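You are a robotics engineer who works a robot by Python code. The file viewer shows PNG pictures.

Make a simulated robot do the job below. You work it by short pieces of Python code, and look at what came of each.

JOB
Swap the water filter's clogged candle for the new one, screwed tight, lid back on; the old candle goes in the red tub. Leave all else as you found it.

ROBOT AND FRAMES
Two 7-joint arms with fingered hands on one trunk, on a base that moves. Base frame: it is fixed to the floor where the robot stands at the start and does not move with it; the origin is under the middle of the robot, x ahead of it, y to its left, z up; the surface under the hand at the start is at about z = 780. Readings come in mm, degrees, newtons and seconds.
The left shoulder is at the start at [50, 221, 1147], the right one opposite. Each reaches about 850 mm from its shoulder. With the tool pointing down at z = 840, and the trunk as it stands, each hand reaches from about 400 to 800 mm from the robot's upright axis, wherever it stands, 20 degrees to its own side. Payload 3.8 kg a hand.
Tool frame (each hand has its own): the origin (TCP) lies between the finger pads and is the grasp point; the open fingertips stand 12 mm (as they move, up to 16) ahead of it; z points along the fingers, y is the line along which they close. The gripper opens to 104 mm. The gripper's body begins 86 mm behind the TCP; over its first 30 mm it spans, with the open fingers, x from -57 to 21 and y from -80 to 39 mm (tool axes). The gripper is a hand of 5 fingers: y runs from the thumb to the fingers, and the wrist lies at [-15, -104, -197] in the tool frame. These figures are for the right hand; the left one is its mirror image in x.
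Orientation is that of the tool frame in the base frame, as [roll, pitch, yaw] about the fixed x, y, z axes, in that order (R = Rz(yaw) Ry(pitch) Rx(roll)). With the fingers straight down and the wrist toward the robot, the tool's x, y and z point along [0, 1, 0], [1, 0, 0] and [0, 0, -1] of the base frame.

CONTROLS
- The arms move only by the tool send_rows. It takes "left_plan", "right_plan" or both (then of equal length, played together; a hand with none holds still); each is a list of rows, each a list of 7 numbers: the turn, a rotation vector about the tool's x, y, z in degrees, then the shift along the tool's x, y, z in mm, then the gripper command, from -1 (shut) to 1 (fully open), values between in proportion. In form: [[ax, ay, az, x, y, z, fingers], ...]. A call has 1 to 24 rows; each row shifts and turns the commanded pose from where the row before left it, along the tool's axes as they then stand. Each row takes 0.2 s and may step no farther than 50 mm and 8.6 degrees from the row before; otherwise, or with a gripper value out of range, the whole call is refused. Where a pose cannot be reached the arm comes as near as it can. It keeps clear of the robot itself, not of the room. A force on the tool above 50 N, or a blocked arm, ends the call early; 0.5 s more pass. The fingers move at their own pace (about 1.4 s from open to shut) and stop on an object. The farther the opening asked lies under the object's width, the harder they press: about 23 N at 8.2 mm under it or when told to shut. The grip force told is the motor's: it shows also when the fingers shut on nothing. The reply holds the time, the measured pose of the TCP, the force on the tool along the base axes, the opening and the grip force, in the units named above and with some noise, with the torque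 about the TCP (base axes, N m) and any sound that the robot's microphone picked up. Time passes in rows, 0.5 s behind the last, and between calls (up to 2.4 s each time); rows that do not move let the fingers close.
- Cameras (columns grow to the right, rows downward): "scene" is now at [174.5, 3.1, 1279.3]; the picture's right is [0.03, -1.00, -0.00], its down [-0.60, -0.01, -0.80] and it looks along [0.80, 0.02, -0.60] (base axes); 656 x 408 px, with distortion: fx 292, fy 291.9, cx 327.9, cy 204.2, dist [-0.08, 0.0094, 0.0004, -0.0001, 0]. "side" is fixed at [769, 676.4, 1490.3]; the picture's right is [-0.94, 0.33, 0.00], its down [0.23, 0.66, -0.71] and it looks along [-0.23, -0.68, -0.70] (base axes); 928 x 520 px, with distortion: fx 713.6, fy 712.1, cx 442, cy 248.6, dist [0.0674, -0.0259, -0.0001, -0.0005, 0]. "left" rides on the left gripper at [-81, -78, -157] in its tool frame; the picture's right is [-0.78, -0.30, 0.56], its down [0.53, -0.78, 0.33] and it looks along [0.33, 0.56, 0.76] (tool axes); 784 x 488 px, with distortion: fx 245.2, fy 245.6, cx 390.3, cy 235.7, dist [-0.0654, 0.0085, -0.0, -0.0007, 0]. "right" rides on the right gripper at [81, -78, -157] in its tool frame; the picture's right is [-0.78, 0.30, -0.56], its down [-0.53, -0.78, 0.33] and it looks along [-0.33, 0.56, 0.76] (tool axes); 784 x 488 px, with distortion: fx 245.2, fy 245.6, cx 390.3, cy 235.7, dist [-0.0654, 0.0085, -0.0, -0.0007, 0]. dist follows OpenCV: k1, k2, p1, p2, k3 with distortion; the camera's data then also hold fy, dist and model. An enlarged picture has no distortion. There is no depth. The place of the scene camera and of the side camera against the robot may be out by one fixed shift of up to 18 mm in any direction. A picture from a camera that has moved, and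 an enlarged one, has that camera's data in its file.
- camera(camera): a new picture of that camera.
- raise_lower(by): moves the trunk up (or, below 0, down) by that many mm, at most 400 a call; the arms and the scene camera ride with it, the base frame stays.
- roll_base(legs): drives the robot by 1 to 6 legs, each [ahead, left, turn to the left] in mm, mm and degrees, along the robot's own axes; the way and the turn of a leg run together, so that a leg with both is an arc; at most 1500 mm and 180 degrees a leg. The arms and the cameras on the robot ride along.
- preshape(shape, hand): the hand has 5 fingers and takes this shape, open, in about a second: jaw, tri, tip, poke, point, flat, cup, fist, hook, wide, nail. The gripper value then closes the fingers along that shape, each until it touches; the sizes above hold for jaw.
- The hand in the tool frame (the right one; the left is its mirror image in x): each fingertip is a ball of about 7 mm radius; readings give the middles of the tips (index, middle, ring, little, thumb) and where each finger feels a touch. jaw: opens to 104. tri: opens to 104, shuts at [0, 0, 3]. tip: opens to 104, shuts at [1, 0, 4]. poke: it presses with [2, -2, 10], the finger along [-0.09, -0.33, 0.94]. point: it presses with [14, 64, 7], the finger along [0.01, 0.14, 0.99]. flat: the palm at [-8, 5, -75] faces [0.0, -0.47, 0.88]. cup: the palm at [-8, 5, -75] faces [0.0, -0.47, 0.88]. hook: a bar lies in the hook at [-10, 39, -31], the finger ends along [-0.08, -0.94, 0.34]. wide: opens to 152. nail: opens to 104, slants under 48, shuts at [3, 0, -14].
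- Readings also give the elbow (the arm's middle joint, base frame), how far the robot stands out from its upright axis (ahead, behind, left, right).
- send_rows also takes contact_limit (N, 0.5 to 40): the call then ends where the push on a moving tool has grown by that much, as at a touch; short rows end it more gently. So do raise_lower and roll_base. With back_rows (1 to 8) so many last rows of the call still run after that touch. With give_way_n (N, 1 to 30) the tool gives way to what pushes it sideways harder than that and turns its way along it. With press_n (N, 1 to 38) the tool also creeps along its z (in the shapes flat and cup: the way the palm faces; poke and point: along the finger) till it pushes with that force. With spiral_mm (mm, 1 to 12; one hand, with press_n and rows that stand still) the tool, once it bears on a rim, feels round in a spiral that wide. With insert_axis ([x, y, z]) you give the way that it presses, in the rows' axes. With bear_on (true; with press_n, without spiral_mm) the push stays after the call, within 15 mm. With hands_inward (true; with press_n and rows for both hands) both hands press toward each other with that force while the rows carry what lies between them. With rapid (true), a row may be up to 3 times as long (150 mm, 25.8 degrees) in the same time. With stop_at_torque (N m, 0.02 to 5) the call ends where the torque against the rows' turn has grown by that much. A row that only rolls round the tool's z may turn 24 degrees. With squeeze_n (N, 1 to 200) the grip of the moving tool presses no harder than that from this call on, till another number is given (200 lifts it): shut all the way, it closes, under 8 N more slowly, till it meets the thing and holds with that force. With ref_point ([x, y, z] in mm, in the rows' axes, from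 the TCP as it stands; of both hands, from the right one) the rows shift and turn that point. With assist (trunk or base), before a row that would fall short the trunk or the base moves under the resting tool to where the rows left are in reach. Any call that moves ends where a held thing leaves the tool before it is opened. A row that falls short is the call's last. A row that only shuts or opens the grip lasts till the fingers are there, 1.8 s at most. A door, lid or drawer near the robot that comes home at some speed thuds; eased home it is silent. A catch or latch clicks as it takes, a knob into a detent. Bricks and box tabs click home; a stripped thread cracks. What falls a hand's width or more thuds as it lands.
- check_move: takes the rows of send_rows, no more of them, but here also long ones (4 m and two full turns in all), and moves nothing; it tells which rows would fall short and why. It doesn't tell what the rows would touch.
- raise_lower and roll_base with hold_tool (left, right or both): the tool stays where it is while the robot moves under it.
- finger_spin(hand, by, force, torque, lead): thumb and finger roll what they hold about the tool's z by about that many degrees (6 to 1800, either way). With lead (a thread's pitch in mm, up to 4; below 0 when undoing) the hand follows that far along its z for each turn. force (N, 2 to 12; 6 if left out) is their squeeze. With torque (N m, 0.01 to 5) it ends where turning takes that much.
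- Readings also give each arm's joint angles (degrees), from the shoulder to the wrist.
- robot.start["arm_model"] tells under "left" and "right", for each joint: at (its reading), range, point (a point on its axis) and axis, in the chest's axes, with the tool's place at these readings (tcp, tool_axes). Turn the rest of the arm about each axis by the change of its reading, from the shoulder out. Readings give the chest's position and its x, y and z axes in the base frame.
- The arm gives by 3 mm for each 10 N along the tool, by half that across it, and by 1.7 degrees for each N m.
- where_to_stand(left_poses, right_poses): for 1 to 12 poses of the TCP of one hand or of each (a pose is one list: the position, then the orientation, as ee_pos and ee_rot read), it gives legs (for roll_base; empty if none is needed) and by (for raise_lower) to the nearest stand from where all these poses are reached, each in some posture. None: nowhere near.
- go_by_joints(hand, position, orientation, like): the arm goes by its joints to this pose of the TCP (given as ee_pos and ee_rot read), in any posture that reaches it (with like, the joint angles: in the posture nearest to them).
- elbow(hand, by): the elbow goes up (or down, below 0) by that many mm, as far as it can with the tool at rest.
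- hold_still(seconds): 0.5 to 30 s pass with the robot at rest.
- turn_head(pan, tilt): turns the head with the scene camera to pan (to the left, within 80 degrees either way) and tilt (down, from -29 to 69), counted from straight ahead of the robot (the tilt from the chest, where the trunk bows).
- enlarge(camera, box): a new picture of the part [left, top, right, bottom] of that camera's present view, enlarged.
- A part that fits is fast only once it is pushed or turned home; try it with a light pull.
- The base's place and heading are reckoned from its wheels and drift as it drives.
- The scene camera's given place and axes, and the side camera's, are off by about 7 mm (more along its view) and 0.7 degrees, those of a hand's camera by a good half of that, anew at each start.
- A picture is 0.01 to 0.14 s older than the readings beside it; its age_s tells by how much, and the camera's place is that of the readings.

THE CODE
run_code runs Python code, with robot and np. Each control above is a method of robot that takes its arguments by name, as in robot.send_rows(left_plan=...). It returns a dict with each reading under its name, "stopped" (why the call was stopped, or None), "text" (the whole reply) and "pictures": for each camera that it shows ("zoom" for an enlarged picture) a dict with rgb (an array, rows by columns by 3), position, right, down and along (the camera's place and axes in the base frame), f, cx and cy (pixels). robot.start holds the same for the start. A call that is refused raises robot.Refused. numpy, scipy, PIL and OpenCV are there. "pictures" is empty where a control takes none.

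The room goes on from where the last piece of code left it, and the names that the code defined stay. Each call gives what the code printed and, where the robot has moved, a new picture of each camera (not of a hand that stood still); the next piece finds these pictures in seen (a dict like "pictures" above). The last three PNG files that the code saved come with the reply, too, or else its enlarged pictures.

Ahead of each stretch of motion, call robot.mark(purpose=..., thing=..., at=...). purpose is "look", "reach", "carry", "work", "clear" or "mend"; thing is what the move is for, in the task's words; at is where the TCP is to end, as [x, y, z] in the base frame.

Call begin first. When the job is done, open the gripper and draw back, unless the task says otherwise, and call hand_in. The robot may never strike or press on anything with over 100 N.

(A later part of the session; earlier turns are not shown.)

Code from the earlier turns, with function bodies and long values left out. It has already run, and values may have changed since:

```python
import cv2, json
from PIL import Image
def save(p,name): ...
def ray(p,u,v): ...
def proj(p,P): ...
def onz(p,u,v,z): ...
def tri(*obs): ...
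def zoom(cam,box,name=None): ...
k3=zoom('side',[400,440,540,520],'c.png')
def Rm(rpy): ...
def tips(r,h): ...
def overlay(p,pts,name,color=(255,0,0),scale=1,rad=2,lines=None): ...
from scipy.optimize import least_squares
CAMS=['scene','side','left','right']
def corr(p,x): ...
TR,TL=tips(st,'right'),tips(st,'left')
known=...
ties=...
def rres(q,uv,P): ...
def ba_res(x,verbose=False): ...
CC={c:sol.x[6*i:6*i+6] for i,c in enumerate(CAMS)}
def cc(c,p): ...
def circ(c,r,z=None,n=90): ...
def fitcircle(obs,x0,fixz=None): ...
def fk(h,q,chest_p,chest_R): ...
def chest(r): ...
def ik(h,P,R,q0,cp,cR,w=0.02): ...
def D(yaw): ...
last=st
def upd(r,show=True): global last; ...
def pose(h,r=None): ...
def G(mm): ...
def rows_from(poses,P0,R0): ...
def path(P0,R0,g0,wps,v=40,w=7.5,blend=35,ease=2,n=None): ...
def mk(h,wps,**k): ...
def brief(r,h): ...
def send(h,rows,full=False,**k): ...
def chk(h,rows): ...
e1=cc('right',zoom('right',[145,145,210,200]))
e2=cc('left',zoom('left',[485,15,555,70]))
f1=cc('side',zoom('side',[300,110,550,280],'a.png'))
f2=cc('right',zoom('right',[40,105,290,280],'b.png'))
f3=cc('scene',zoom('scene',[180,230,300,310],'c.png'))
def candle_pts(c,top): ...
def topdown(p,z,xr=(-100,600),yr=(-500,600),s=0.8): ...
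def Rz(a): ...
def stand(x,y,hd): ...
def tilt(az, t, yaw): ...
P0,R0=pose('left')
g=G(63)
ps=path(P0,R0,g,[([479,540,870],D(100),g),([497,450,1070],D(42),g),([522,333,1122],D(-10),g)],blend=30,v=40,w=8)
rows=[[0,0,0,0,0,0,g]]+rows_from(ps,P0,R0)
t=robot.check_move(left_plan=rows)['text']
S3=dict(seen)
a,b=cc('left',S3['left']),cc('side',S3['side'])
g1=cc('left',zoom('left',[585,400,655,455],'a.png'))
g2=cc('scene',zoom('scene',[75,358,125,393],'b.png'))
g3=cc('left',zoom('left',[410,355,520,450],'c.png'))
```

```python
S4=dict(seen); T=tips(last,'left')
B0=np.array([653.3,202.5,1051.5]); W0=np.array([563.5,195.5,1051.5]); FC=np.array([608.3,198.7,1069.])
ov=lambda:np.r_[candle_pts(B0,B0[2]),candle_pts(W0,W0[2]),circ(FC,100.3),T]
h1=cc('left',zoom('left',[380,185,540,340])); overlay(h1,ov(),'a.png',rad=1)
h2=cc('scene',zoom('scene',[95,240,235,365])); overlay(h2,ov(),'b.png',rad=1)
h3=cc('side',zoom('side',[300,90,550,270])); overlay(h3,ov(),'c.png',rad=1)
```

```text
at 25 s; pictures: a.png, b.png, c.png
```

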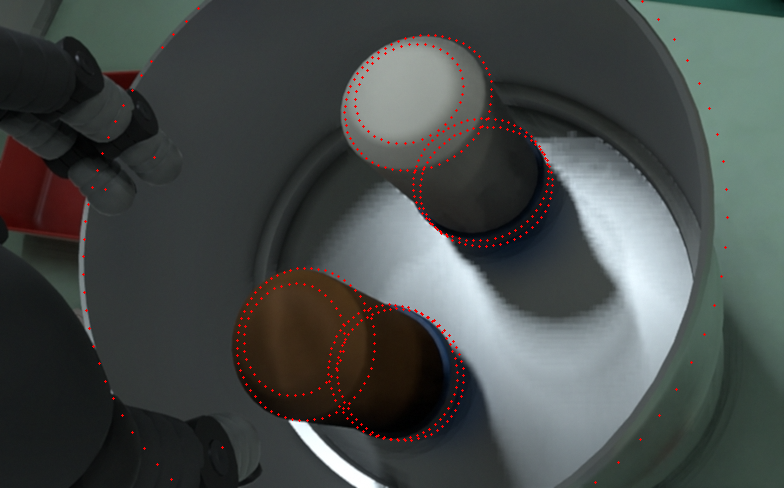

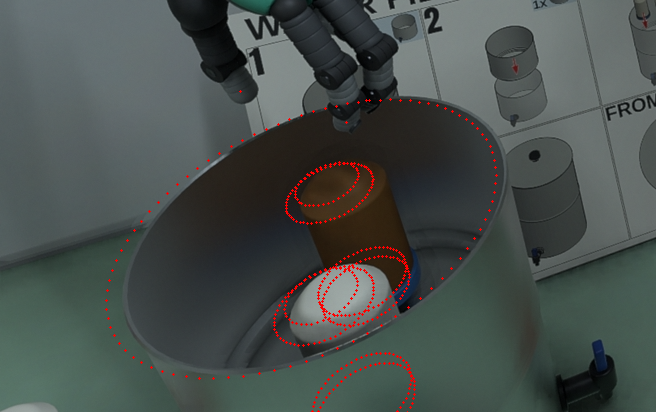

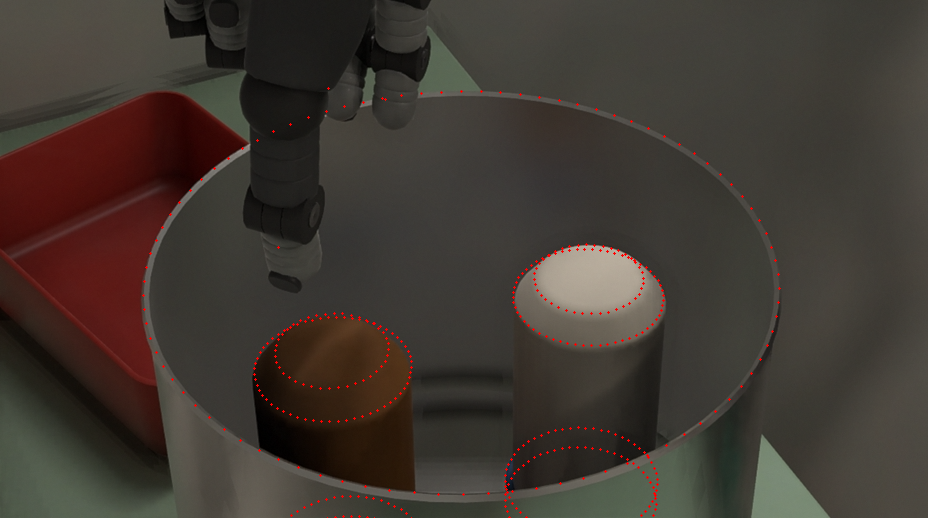

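```python
T4=tips(last,'left')
# shots: name -> (camera, picture already corrected by CC, epoch, pose id)
SH={}
def sh(n,c,p,ep,pid): SH[n]=(c,p,ep,pid)
for n,c in dict(k1='scene',k2='side',k3='side',zl='left',zs='scene',c1='side',c2='side',c3='scene',c4='scene',c5='left',c6='right',z1='right',z2='side',z3='scene',d1='scene',d2='right').items():
    sh(n,c,cc(c,globals()[n]),0,c+'0')
sh('e1','right',e1,0,'right1');sh('e2','left',e2,0,'left1');sh('f1','side',f1,0,'side0');sh('f2','right',f2,0,'right2');sh('f3','scene',f3,0,'scene1')
sh('g1','left',g1,0,'left3');sh('g3','left',g3,0,'left3');sh('g2','scene',g2,0,'scene1')
sh('h1','left',h1,1,'left4');sh('h2','scene',h2,1,'scene4');sh('h3','side',h3,0,'side0');sh('L4','left',cc('left',S4['left']),1,'left4')
name_of=lambda p:[n for n in SH if globals().get(n) is p][0]
KN=[(name_of(p),uv,P,0,('left0' if any(np.allclose(P,t) for t in TL) else 'right0')) for c,p,uv,P in known]
KN+=[('h2',(241,88),T4[4],1,'left4'),('h2',(345,114),T4[0],1,'left4'),('h3',(394,106),T4[0],1,'left4'),('h3',(346,100),T4[1],1,'left4'),('h3',(293,262),T4[4],1,'left4'),
     ('h1',(157,161),T4[0],1,'left4'),('h1',(108,190),T4[1],1,'left4'),('h1',(232,448),T4[4],1,'left4')]
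TI={n:[(name_of(p),uv) for c,p,uv in ob] for n,ob in ties.items()}
TI['knobtop']+=[('e1',(392,222)),('e2',(370,183))]
TI['B']=[('f1',(324,312)),('f2',(529,195)),('f3',(357,140)),('h1',(287,340)),('h2',(339,184))]
TI['W']=[('f1',(598,237)),('f2',(388,334)),('f3',(316,281)),('h1',(403,93)),('h2',(335,291))]
TI['cand']+=[('g3',(270,311)),('L4',(674,429))]
TI['b1']+=[('g3',(563,192))];TI['b2']+=[('g3',(330,44)),('L4',(598,364))];TI['b0']+=[('g3',(475,455))];TI['b4']+=[('g3',(577,185))]
TI['lid']=[('g1',(393,255)),('g2',(323,187))]
TI['dot2']+=[('f3',(628,191)),('h2',(535,155))];TI['tap']+=[('h2',(598,343)),('f2',(688,462))]
PID=sorted({v[3] for v in SH.values() if v[0]!='side'})
def drift(x,P):  # reckoned frame after the drive -> frame of the start
    c=np.array([600,200,0.]); return Rz(x[2])@(np.array(P)-c)+c+[x[0],x[1],0]
def undrift(x,P):
    c=np.array([600,200,0.]); return Rz(-x[2])@(np.array(P)-c-[x[0],x[1],0])+c
def unpack(x):
    return {c:x[6*i:6*i+6] for i,c in enumerate(CAMS)},x[24:27],{p:x[27+3*i:30+3*i] for i,p in enumerate(PID)}
def camw(n,C,dr,PP):
    c,p,ep,pid=SH[n]; q=corr(p,C[c])
    if pid in PP: q['position']=q['position']+PP[pid]
    if ep:
        q['position']=drift(dr,q['position'])
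        for k in('right','down','along'): q[k]=Rz(dr[2])@q[k]
    return q
def res2(x,verbose=False):
    C,dr,PP=unpack(x); out=[]; Q={n:camw(n,C,dr,PP) for n in SH}; X={}
    for c in CAMS:
        s=[11,11,13,.5,.5,.5] if c in('scene','side') else [2.5,2.5,4,.35,.35,.35]
        out+=list((C[c]+CC[c])/s)
    out+=list(dr/[8,8,.7])
    for p in PID: out+=list(PP[p]/1.2)
    for n,uv,P,ep,pid in KN:
        P=P+PP[pid]; P=drift(dr,P) if ep else P
        e=rres(Q[n],uv,P); out+=list(e/1.2)
    for n,ob in TI.items():
        X[n],e=tri(*[(Q[s],*uv) for s,uv in ob])
        for s,uv in ob: out+=list(rres(Q[s],uv,X[n])/0.7)
        if verbose: print(n,X[n],undrift(dr,X[n]),e)
    return X if verbose else np.array(out)
sol2=least_squares(res2,np.zeros(27+3*len(PID)),loss='soft_l1',max_nfev=25)
C2,DR,PP=unpack(sol2.x); print({c:np.round(C2[c]+CC[c],2).tolist() for c in CAMS},np.round(DR,2).tolist(),PP)
XW=res2(sol2.x,True)
```

```text
{'scene': [0.77, 7.7, 11.34, 0.42, 0.78, -0.55], 'side': [8.94, 10.63, -0.64, 0.18, 0.18, -0.21], 'left': [3.29, 0.51, 3.21, -0.08, -0.18, 0.33], 'right': [-2.75, -0.86, 10.58, 0.41, 0.01, -0.39]} [-1.58, 5.23, 0.67] {'left0': array([-0.6,  1.2,  0.2]), 'left1': array([ 0.6, -0.2,  1.2]), 'left3': array([ 1.1, -0. , -0.1]), 'left4': array([-0.2,  0.2,  0.5]), 'right0': array([-0. ,  0.6, -0.5]), 'right1': array([-0.3, -0.5, -0.4]), 'right2': array([-0.3, -1.4, -0.5]), 'scene0': array([ 0.4, -0.4,  0.5]), 'scene1': array([-0.4,  0.4, -0.1]), 'scene4': array([ 0.1, -0.1, -0.6])}
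knobtop [ 607.9  198.9 1106.8] [ 609.4  193.6 1106.8] [0.1, 0.2, 0.2, 0.4]
knobbase [ 608.5  199.7 1082.3] [ 610.1  194.3 1082.3] [0.0, 0.0]
cand [646.3 426.7 912.7] [650.4 420.9 912.7] [0.4, 1.0, 0.2, 1.3, 0.4]
dot [806.1 -38.  849. ] [804.8 -45.7 849. ] [0.1, 0.4, 0.4]
dot2 [812.5  97.5 883.4] [812.8  89.8 883.4] [0.1, 0.6, 0.3, 0.6, 0.4]
shTR [ 927.7 -102.3 1046. ] [ 925.6 -111.4 1046. ] [0.2, 0.2]
shTL [ 888.5  316.2 1045.4] [ 891.4  307.5 1045.4] [0.1, 0.1]
shBR [ 776.7 -115.9  786.6] [ 774.5 -123.2  786.6] [1.4, 1.4]
tap [623.   65.9 853.8] [622.9  60.4 853.8] [0.1, 0.4, 0.3, 0.3]
b0 [660.4 487.7 805.7] [665.2 481.7 805.7] [0.5, 0.3, 0.2]
b1 [584.9 443.  804.6] [589.3 437.9 804.6] [0.8, 0.4, 0.5]
b2 [631.8 366.8 804.5] [635.2 361.2 804.5] [0.8, 0.5, 1.5, 0.6]
b3 [708.5 413.  803.8] [712.5 406.5 803.8] [0.3, 0.3]
b4 [586.  443.4 781.2] [590.3 438.3 781.2] [0.4, 0.1, 0.5]
b5 [631.6 366.9 780.9] [635.1 361.3 780.9] [0.4, 0.4]
B [ 653.4  203.4 1048.7] [ 654.9  197.6 1048.7] [1.2, 0.2, 0.8, 0.7, 2.0]
W [ 563.1  196.  1049.5] [ 564.6  191.2 1049.5] [0.3, 0.7, 0.6, 0.4, 0.3]
lid [478.5 541.5 825.4] [484.  537.7 825.4] [0.1, 0.1]
at 25 s; pictures: none, as the robot has not moved
```

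```python
CC1={c:CC[c].copy() for c in CAMS}
def cn(c,p):
    """raw picture -> corrected camera in the present (reckoned) frame"""
    q=corr(corr(p,CC1[c]),C2[c])
    if c=='side':
        q['position']=undrift(DR,q['position'])
        for k in('right','down','along'): q[k]=Rz(-DR[2])@q[k]
    return q
zz=cc('side',zoom('side',[350,90,500,200]))
J={}
for n,uv,y in[('midtip',(305,378),205.6),('midDIP',(241,362),213),('midPIP',(187,244),214),('thumbtip',(622,283),196.5),('thumbIP',(675,201),205),('thumbup',(672,60),196.5),('ringPIP',(398,283),228)]:
    o,d=ray(zz,*uv); P=o+d*(y-o[1])/d[1]; print(n,D(90).T@(P-[608.8,196.8,1103.4]))
B=np.array([654.9,197.8,1050.]); W=np.array([564.6,191.2,1050.]); FC=np.array([609.7,194.3,1069.]); T=tips(last,'left')
ov=lambda:np.r_[candle_pts(B,B[2]),candle_pts(W,W[2]),circ(FC,100.3),T]
h1=cn('left',zoom('left',[380,150,580,370])); overlay(h1,ov(),'a.png',rad=1)
h4=cn('right',zoom('right',[40,105,290,280])); overlay(h4,ov(),'b.png',rad=1)
h2=cn('scene',zoom('scene',[95,215,235,365])); overlay(h2,ov(),'c.png',rad=1)
```

```text
midtip [ 8.8 31.6  5.4]
midDIP [16.2 45.1 -7.1]
midPIP [ 17.2  53.3 -35.4]
thumbtip [ -0.3 -34.    5.8]
thumbIP [  8.2 -40.8 -17.1]
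thumbup [ -0.3 -42.7 -41.9]
ringPIP [ 31.2  19.7 -28.9]
at 25 s; pictures: a.png, b.png, c.png
```

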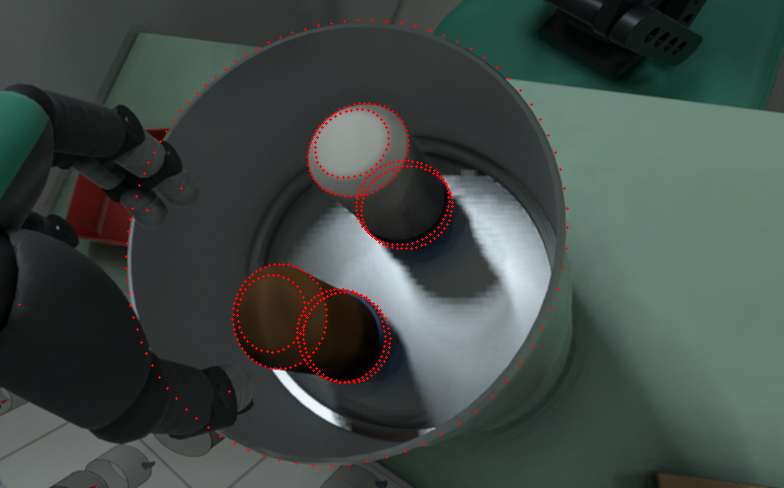

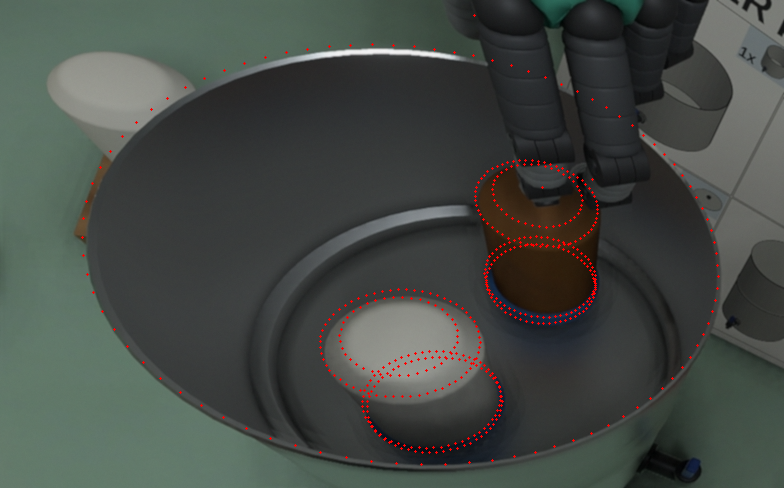

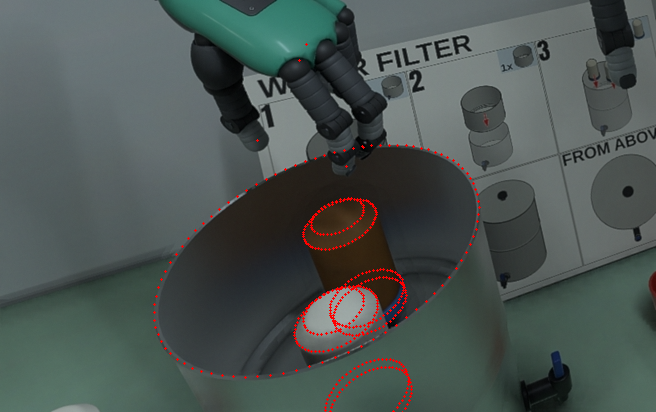

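```python
g=G(60); ZG=1038.5
robot.mark(purpose="reach",thing="clogged candle",at=[B[0],B[1],ZG])
rows,ps=mk('left',[([B[0],B[1],1066],D(-44),g)],v=25,w=6,ease=1)
t=robot.check_move(left_plan=rows+[[0,0,0,0,0,27.5,g]])['text']; print(t)
if 'every row is in reach' in t:
    r=send('left',rows)
    rows,ps=mk('left',[([B[0],B[1],ZG],D(-44),g)],v=5,ease=0)
    r=send('left',rows,contact_limit=4,full=True)
    T=tips(last,'left')
    h1=cn('left',zoom('left',[320,170,500,380])); overlay(h1,ov(),'a.png',rad=1)
    h4=cn('right',zoom('right',[140,110,290,230])); overlay(h4,ov(),'b.png',rad=1)
    h3=cn('side',zoom('side',[290,120,480,270])); overlay(h3,ov(),'c.png',rad=1)
```

```text
every row is in reach
left fingertips at the last pose, as now bent (base frame): [[622.0, 175.0, 1035.0], [634.0, 163.0, 1035.0], [677.0, 185.0, 1095.0], [686.0, 178.0, 1101.0], [682.0, 226.0, 1036.0]]
left t 26.4 stop None pos [654.7, 196.7, 1063.8] rot [179.7, 0.2, -44.0] F [0.2, 0.2, 0.4] T [-0.04, 0.01, -0.01] gap 61.1 grip 0.0 q [64.2, 31.1, -33.9, 35.9, 77.7, -110.3, -112.4]
time: 28.2
left_ee_pos: [655.6, 199.0, 1039.9]
left_ee_rot: [-179.6, -0.1, -43.9]
left_contact_force: [-0.1, -0.3, 0.2]
left_wrist_torque: [0.01, -0.02, -0.03]
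left_finger_gap: 61.1
left_gripper_force: 0.1
left_shape: tri
left_fingertips: [[-8.2, 36.8, 3.8], [9.1, 36.5, 4.4], [24.8, -7.6, -55.9], [35.5, -7.8, -62.5], [0.2, -39.1, 2.9]]
left_joint angles: [63.3, 30.2, -34.5, 33.1, 76.5, -107.7, -115.3]
left_elbow: [412.7, 320.0, 1258.4]
right_ee_pos: [560.7, -9.3, 1240.9]
right_ee_rot: [-179.8, 0.2, 89.6]
right_contact_force: [0.0, -0.1, -0.6]
right_wrist_torque: [0.0, -0.02, 0.01]
right_finger_gap: 103.5
right_gripper_force: 0.0
right_shape: jaw
right_fingertips: [[6.1, 57.5, 3.3], [-11.1, 58.5, 3.5], [-28.0, 59.3, -0.1], [-43.9, 57.0, -18.8], [-0.3, -59.6, 2.2]]
right_joint angles: [95.6, 10.9, -82.7, 83.4, -114.6, 75.9, -127.4]
right_elbow: [228.3, -255.9, 1387.5]
left joints allow a turn about the tool's z of: [10.0, -200.0]
trunk travel left (down, up): [-425.0, 31.0]
robot x, y, heading: [40.6, 86.7, -22.3]
stands out: [624.0, 357.0, 476.0, 359.0]
chest position: [17.3, 99.7, 1355.9]
chest axes: [[0.9251, -0.3797, -0.0035], [0.3797, 0.9251, -0.0002], [0.0033, -0.0011, 1.0]]
head pan, tilt: [1.5, 28.8]
at 28 s; pictures: scene, left, side, a.png, b.png, c.png
```

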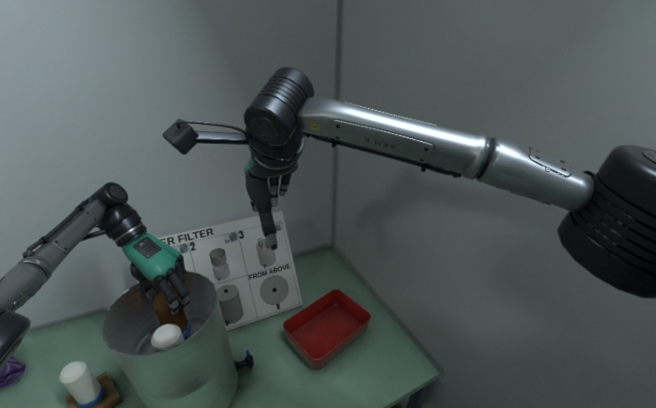

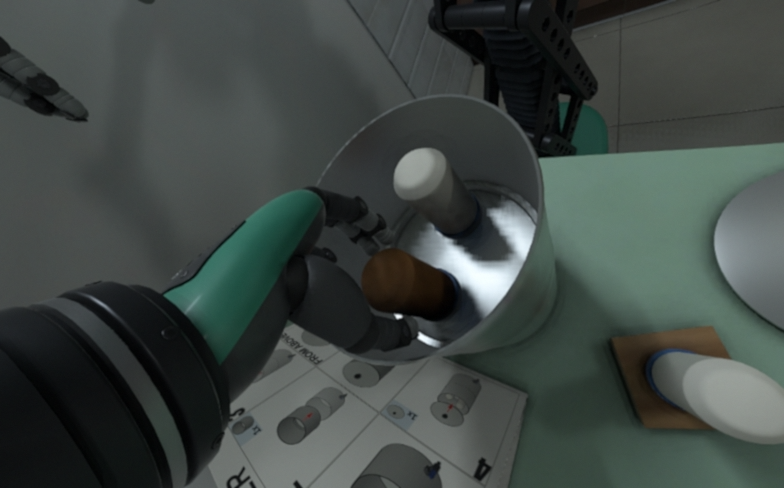

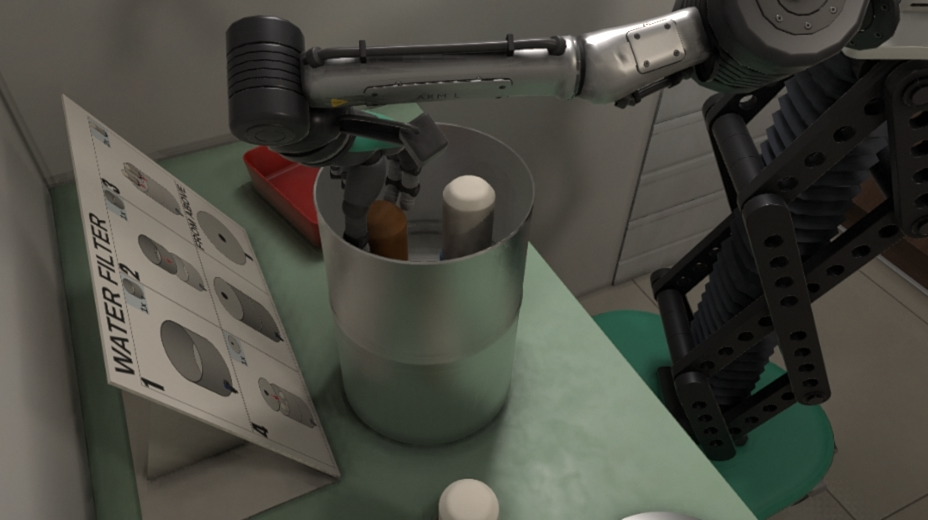

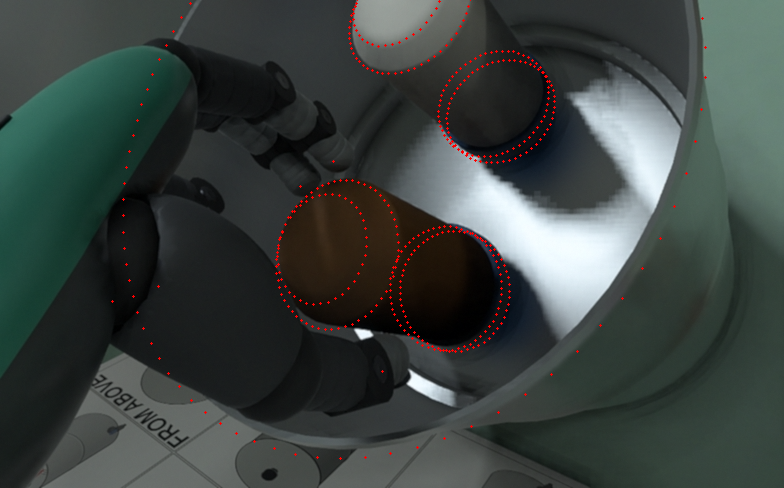

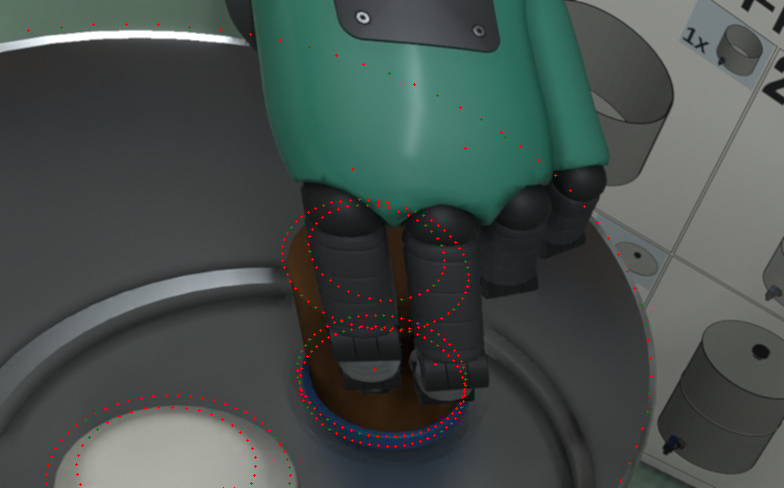

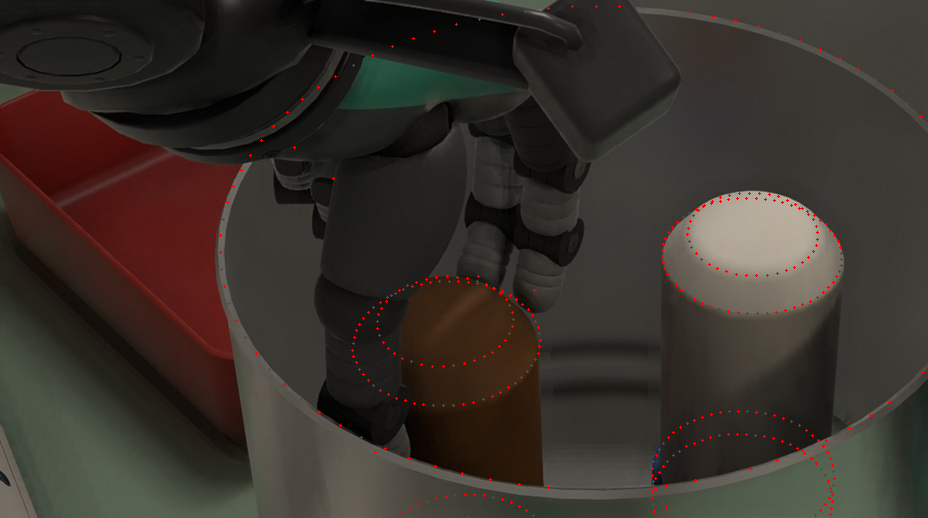

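```python
REF_side=zoom('side',[300,110,550,280]); REF_tap=zoom('scene',[215,335,275,385]); REF_base=zoom('side',[330,340,530,460])
P0,R0=pose('left'); d=R0.T@np.array([-0.8,-1.4,-1.2])
r=send('left',[[0,0,0,*d,G(56)],[0,0,0,0,0,0,-1],[0,0,0,0,0,0,-1]],full=True)
```

```text
time: 29.6
left_ee_pos: [654.7, 197.9, 1038.8]
left_ee_rot: [-179.7, 0.0, -43.9]
left_contact_force: [0.3, 0.0, 0.3]
left_mean force: [-0.63, -0.38, -0.04]
left_wrist_torque: [0.0, 0.01, 0.02]
left_finger_gap: 42.4
left_gripper_force: 23.4
left_shape: tri
left_fingertips: [[-9.2, 27.3, 4.4], [9.2, 28.9, 3.0], [25.4, -6.4, -59.0], [36.1, -7.9, -65.2], [-0.1, -30.3, 2.6]]
left_touch: [[-7.1, 23.1, 3.9], [7.1, 24.7, 2.6], -, -, [-0.4, -25.1, 2.6]]
left_joint angles: [62.7, 30.3, -34.3, 34.0, 76.7, -107.6, -114.7]
left_elbow: [411.9, 319.2, 1255.5]
right_ee_pos: [559.8, -8.5, 1240.5]
right_ee_rot: [-179.7, 0.2, 89.6]
right_contact_force: [-0.1, -0.1, 0.1]
right_mean force: [0.3, 0.1, -0.25]
right_wrist_torque: [0.0, -0.01, 0.01]
right_finger_gap: 103.5
right_gripper_force: 0.1
right_shape: jaw
right_fingertips: [[6.1, 57.5, 3.3], [-11.1, 58.5, 3.5], [-28.0, 59.3, -0.1], [-43.9, 57.0, -18.8], [-0.3, -59.6, 2.2]]
right_joint angles: [95.6, 10.9, -82.7, 83.4, -114.6, 75.9, -127.4]
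right_elbow: [228.3, -255.9, 1387.5]
left joints allow a turn about the tool's z of: [10.0, -270.0]
trunk travel left (down, up): [-425.0, 31.0]
robot x, y, heading: [40.6, 86.7, -22.3]
stands out: [623.0, 357.0, 474.0, 359.0]
chest position: [15.4, 101.4, 1355.4]
chest axes: [[0.9251, -0.3797, -0.0037], [0.3797, 0.9251, -0.0002], [0.0035, -0.0012, 1.0]]
head pan, tilt: [1.5, 28.8]
at 30 s; pictures: scene, left, side, 068_zoom.png, 069_zoom.png, 070_zoom.png
```

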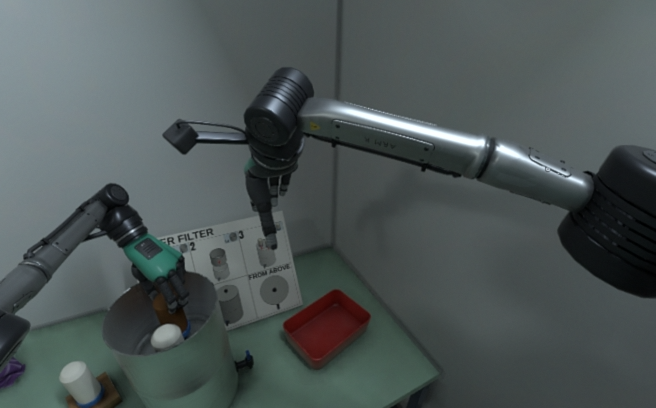

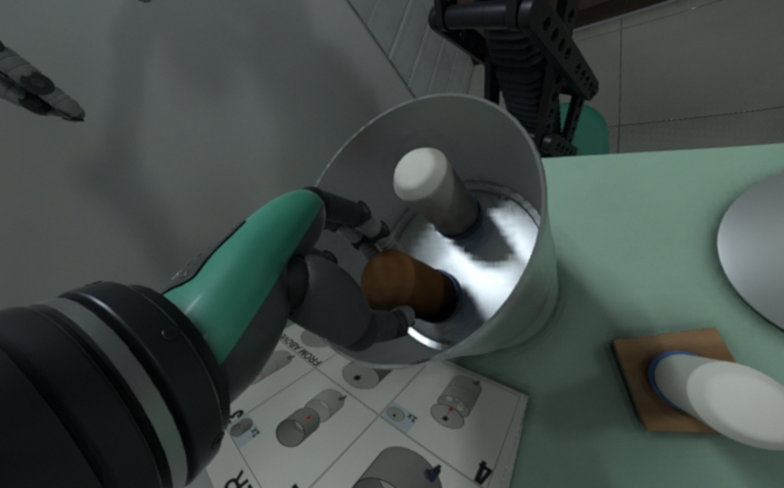

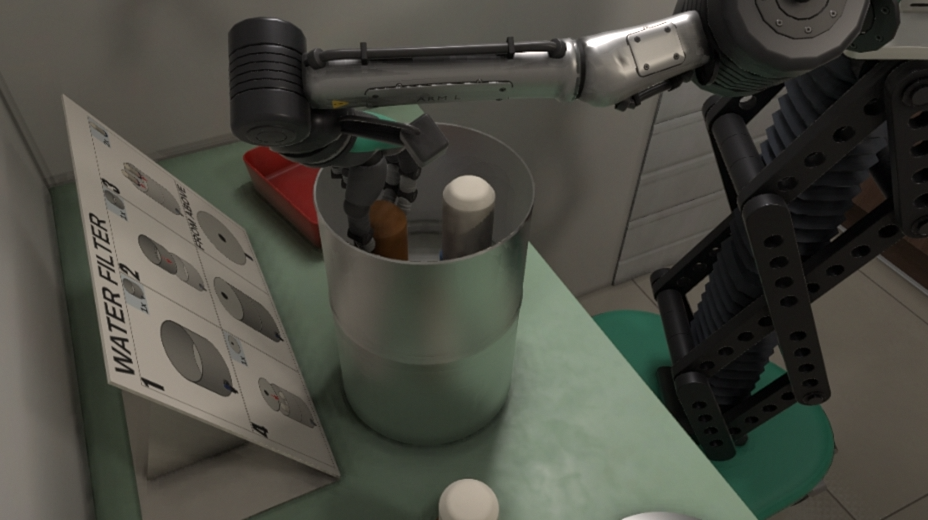

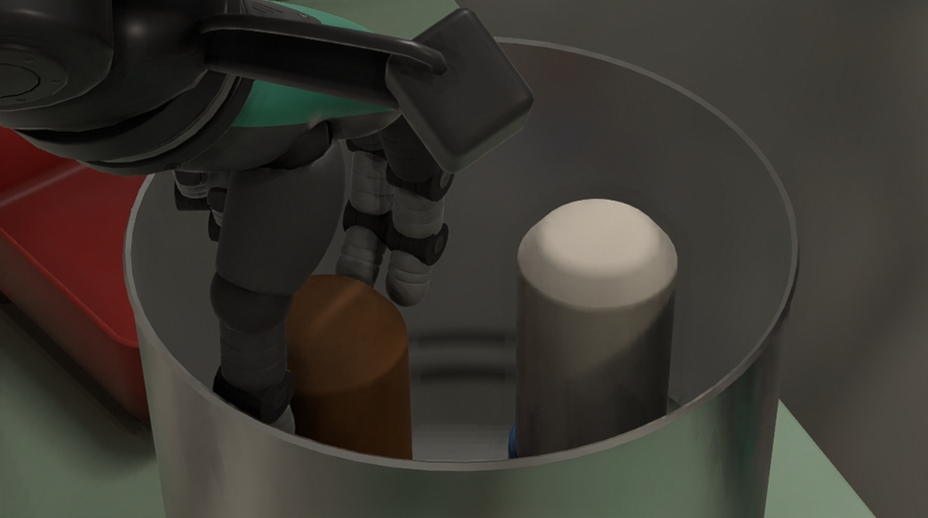

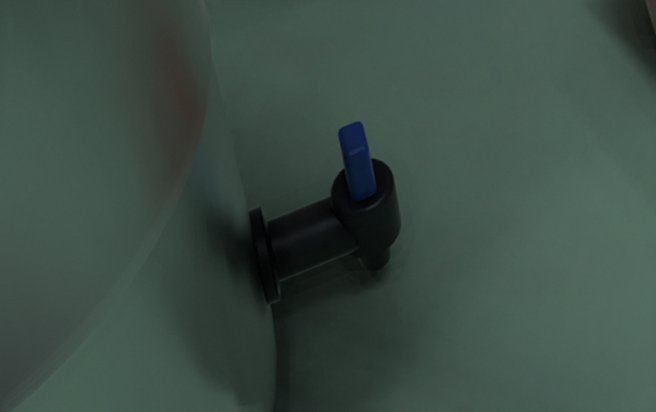

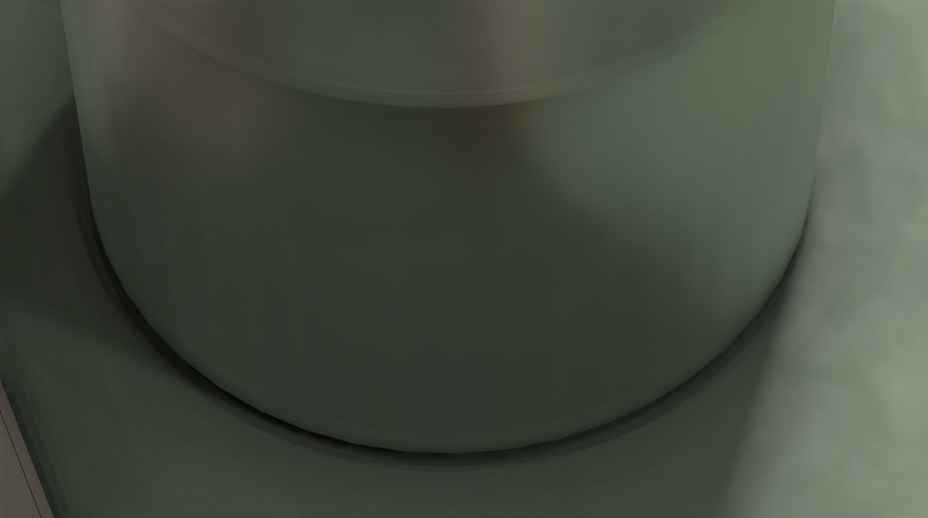

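```python
SOCK=pose('left')[0].copy()
robot.mark(purpose="work",thing="clogged candle",at=SOCK.tolist())
r=send('left',[[0,0,-2,0,0,0,-1]]+[[0,0,-3,0,0,0,-1]]*4,stop_at_torque=0.8,full=True)
def cmp(ref,cam,box,name):
    z=zoom(cam,box); a=cv2.cvtColor(ref['rgb'],cv2.COLOR_RGB2GRAY); b=cv2.cvtColor(z['rgb'],cv2.COLOR_RGB2GRAY)
    Image.fromarray(np.clip(np.dstack([a,b,b])*1.6,0,255).astype(np.uint8)).save(name); return z
_=cmp(REF_side,'side',[300,110,550,280],'a.png'); _=cmp(REF_tap,'scene',[215,335,275,385],'b.png')
```

```text
time: 30.9
left_ee_pos: [653.2, 197.6, 1039.6]
left_ee_rot: [-179.7, 0.1, -30.8]
left_contact_force: [-0.3, 0.5, 0.4]
left_wrist_torque: [-0.03, 0.01, -0.25]
left_finger_gap: 38.5
left_gripper_force: 23.0
left_shape: tri
left_fingertips: [[-8.1, 25.3, 4.0], [9.6, 28.2, 4.7], [24.4, -4.7, -65.4], [36.4, -6.4, -70.3], [4.5, -30.2, 3.0]]
left_touch: [[-8.2, 21.9, 4.4], [7.9, 23.3, 4.5], -, -, [3.0, -26.3, 3.2]]
left_joint angles: [55.1, 34.8, -28.9, 46.3, 79.4, -102.4, -99.3]
left_elbow: [399.2, 350.8, 1235.4]
right_ee_pos: [559.6, -8.3, 1240.6]
right_ee_rot: [-179.7, 0.2, 89.6]
right_contact_force: [0.6, 0.7, 0.2]
right_wrist_torque: [0.0, -0.01, 0.0]
right_finger_gap: 103.5
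right_gripper_force: 0.1
right_shape: jaw
right_fingertips: [[6.1, 57.5, 3.3], [-11.1, 58.5, 3.5], [-28.0, 59.3, -0.1], [-43.9, 57.0, -18.8], [-0.3, -59.6, 2.2]]
right_joint angles: [95.6, 10.9, -82.7, 83.4, -114.6, 75.9, -127.4]
right_elbow: [228.3, -255.9, 1387.5]
left joints allow a turn about the tool's z of: [20.0, -180.0]
trunk travel left (down, up): [-425.0, 31.0]
robot x, y, heading: [40.6, 86.8, -22.3]
stands out: [594.0, 357.0, 484.0, 359.0]
chest position: [15.2, 101.6, 1355.4]
chest axes: [[0.9251, -0.3797, -0.0035], [0.3797, 0.9251, -0.0003], [0.0033, -0.0011, 1.0]]
head pan, tilt: [1.5, 28.8]
at 31 s; pictures: scene, left, side, a.png, b.png
```

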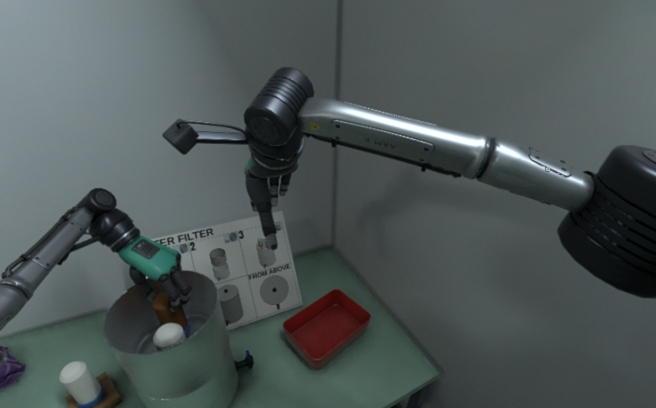

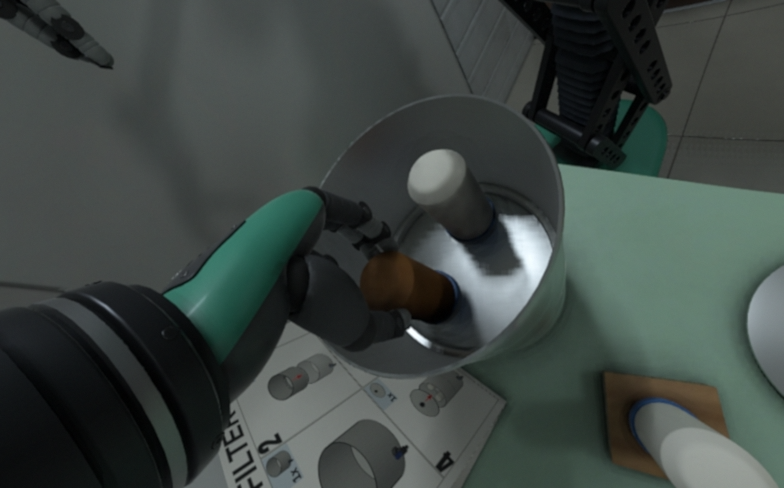

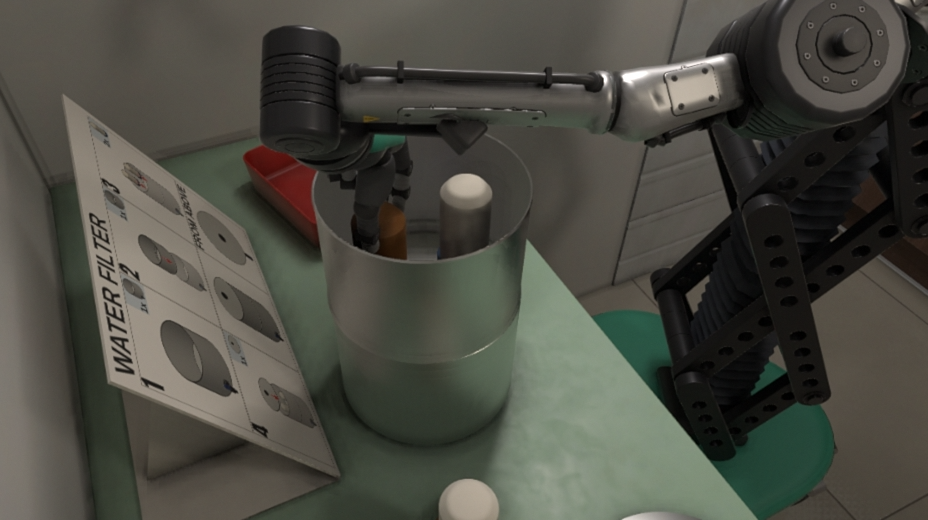

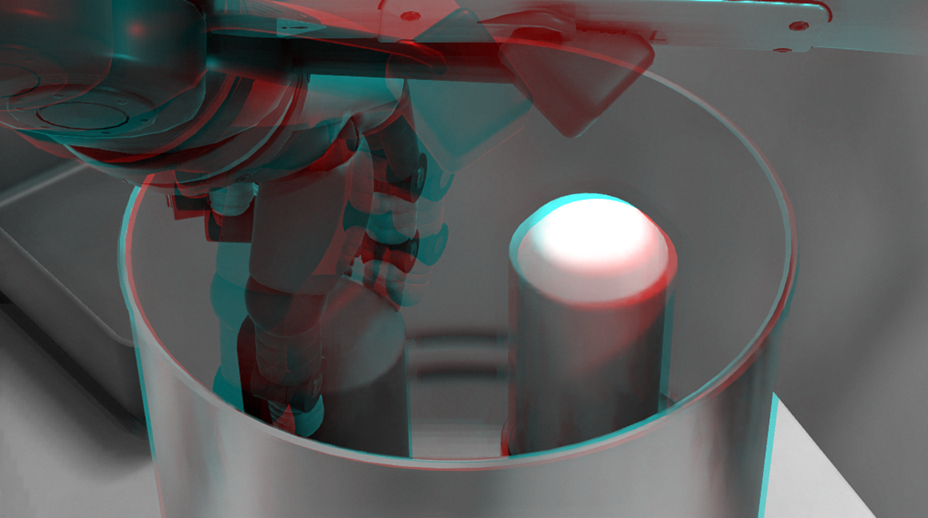

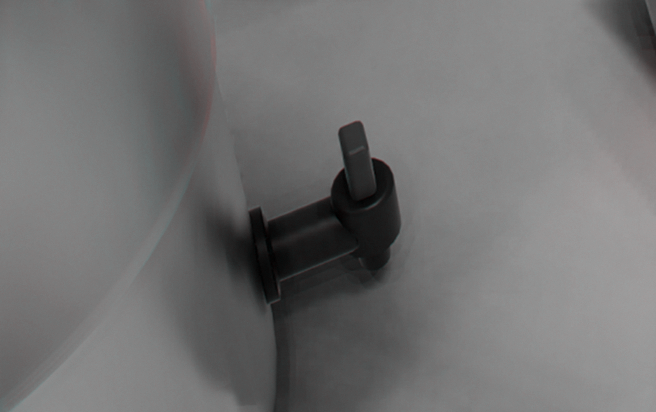

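```python
_=cmp(REF_base,'side',[330,340,530,460],'a.png')
zz=zoom('side',[320,270,540,400],'b.png')
zz=zoom('scene',[120,340,250,408],'c.png')
cp,cR=chest(last); q0=np.array(last['right_joint angles'])
np.set_printoptions(precision=0,suppress=True)
for az in(-120,-130,-140,-150):
  for t in(0,15,30):
    P=np.r_[FC[:2]+99.5*np.array([np.cos(np.radians(az)),np.sin(np.radians(az))]),1055]
    R=tilt(az+180,t,az+270)
    q,e=ik('right',P,R,q0,cp,cR); print(az,t,P,q,round(e,1))
np.set_printoptions(precision=1,suppress=True)
```

```text
-120 0 [ 560.  108. 1055.] [  98.   -4. -120.   76.  -90.   23. -169.] 41.8
-120 15 [ 560.  108. 1055.] [  99.   -0. -126.   79.  -90.    2. -169.] 31.6
-120 30 [ 560.  108. 1055.] [  91.    3. -125.   69. -144.  -20. -121.] 0.0
-130 0 [ 546.  118. 1055.] [  93.   -3. -112.   73.  -90.   32. -169.] 15.5
-130 15 [ 546.  118. 1055.] [  94.    2. -118.   79.  -90.   11. -169.] 4.4
-130 30 [ 546.  118. 1055.] [  81.   11. -109.   82. -131.    2. -146.] 0.0
-140 0 [ 533.  130. 1055.] [  77.   -1.  -92.   73. -113.   49. -163.] 0.0
-140 15 [ 533.  130. 1055.] [  75.    7.  -96.   85. -129.   33. -148.] 0.0
-140 30 [ 533.  130. 1055.] [  61.   14.  -88.   90. -154.   23. -140.] 0.0
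-150 0 [ 524.  145. 1055.] [  79.   -3.  -95.   77. -122.   52. -143.] 0.0
-150 15 [ 524.  145. 1055.] [  73.    5.  -95.   89. -146.   43. -127.] 0.0
-150 30 [ 524.  145. 1055.] [  30.    3.  -58.   93. -161.   40. -169.] 10.1
at 31 s; pictures: a.png, b.png, c.png
```

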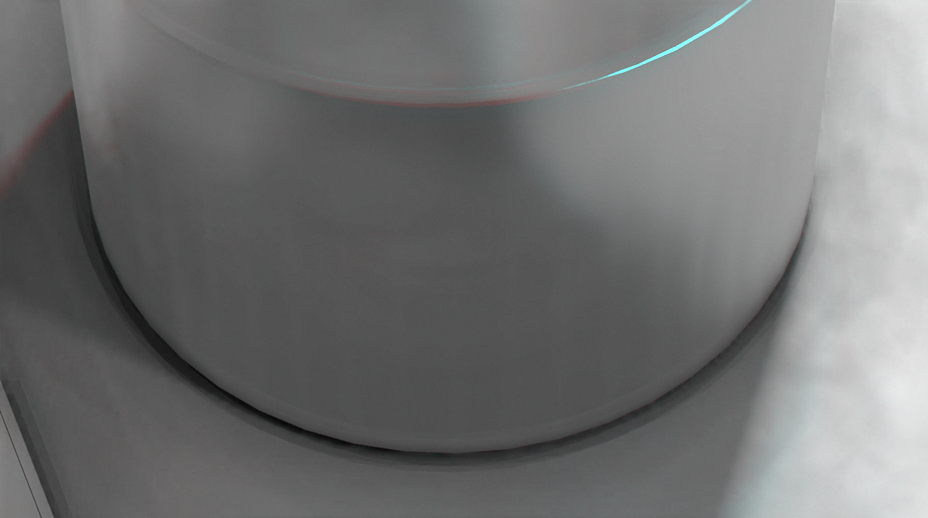

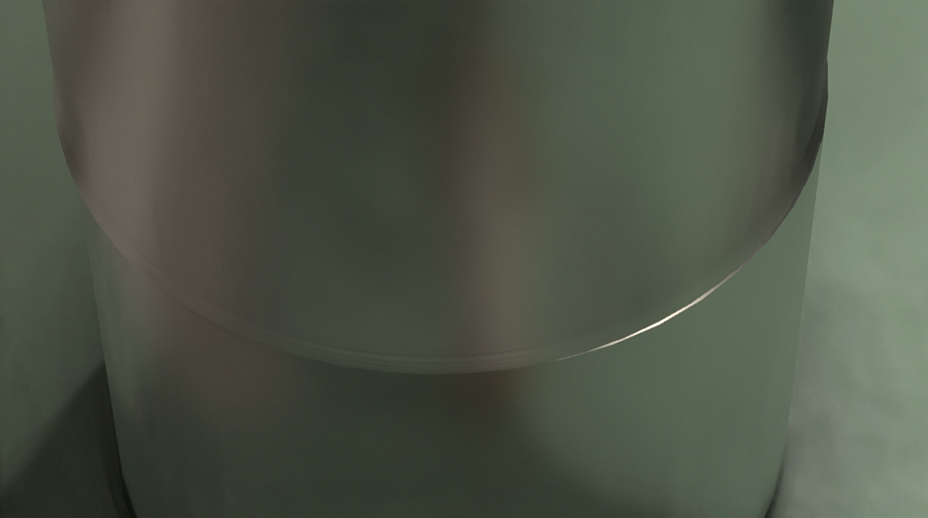

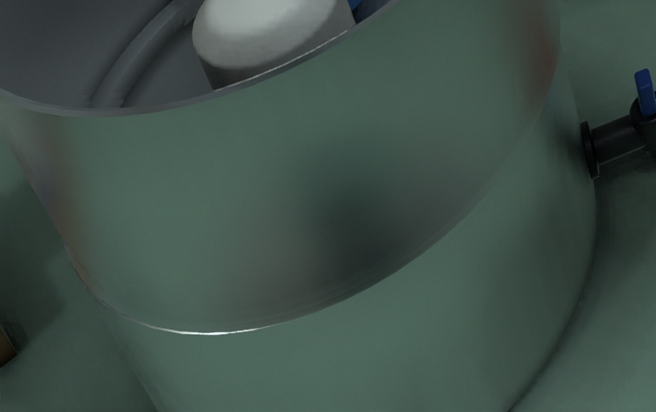

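```python
FC=np.array([611.0,191.6,1067.5]); AZ=-140
def rimpose(FC,az=AZ,t=12,z=1051):
    return np.r_[FC[:2]+99.5*np.array([np.cos(np.radians(az)),np.sin(np.radians(az))]),z],tilt(az+180,t,az+270)
PR,RR=rimpose(FC); g=G(36)
rows,ps=mk('right',[(PR-RR[:,2]*85+[-8,-12,0],RR,g),(PR-RR[:,2]*36,RR,g)],v=32,w=6.5,blend=30)
t=robot.check_move(right_plan=rows+[[0,0,0,0,0,36,g]])['text']; print(len(rows),t)
if 'every row is in reach' in t:
    robot.mark(purpose="reach",thing="water filter's upper chamber",at=PR.tolist())
    r=send('right',rows,full=True)
    T=tips(last,'right')
    h1=cn('right',zoom('right',[320,170,500,380])); overlay(h1,np.r_[circ(FC,100.3,n=300),T],'a.png',rad=1)
    h3=cn('side',zoom('side',[380,40,600,240])); overlay(h3,np.r_[circ(FC,100.3,n=200),T],'c.png',rad=1)
```

```text
11 every row is in reach
right fingertips at the last pose, as now bent (base frame): [[575.0, 168.0, 1061.0], [587.0, 156.0, 1060.0], [597.0, 142.0, 1064.0], [603.0, 127.0, 1082.0], [491.0, 90.0, 1038.0]]
time: 33.6
left_ee_pos: [653.5, 197.6, 1039.7]
left_ee_rot: [-179.5, -0.1, -30.9]
left_contact_force: [0.4, 0.0, -0.2]
left_wrist_torque: [0.04, -0.02, -0.32]
left_finger_gap: 38.7
left_gripper_force: 22.7
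left_shape: tri
left_fingertips: [[-8.1, 25.3, 4.0], [8.3, 28.2, 3.2], [25.2, -3.9, -66.1], [36.4, -6.4, -70.3], [-0.8, -31.4, 2.8]]
left_touch: [[-7.6, 22.5, 4.6], [8.1, 24.5, 4.2], -, -, [-0.7, -26.4, 3.1]]
left_joint angles: [55.1, 34.8, -28.9, 46.3, 79.4, -102.3, -99.3]
left_elbow: [399.2, 350.8, 1235.4]
right_ee_pos: [528.8, 122.2, 1086.4]
right_ee_rot: [168.1, 0.1, 129.7]
right_contact_force: [-0.2, -0.6, 0.5]
right_wrist_torque: [0.05, -0.02, 0.04]
right_finger_gap: 34.6
right_gripper_force: 0.0
right_shape: jaw
right_fingertips: [[6.5, 23.6, 4.4], [-10.6, 25.1, 4.3], [-28.1, 26.0, 0.0], [-41.8, 28.3, -11.3], [-0.6, -23.6, 3.2]]
right_joint angles: [77.5, 8.5, -92.0, 87.7, -123.7, 40.1, -151.5]
right_elbow: [226.9, -238.9, 1288.1]
right joints allow a turn about the tool's z of: [100.0, -10.0]
trunk travel left (down, up): [-425.0, 31.0]
robot x, y, heading: [40.6, 86.7, -22.3]
stands out: [595.0, 357.0, 484.0, 359.0]
chest position: [15.4, 101.5, 1355.4]
chest axes: [[0.9251, -0.3797, -0.0037], [0.3797, 0.9251, -0.0002], [0.0035, -0.0012, 1.0]]
head pan, tilt: [1.5, 28.8]
at 34 s; pictures: scene, right, side, a.png, c.png
```

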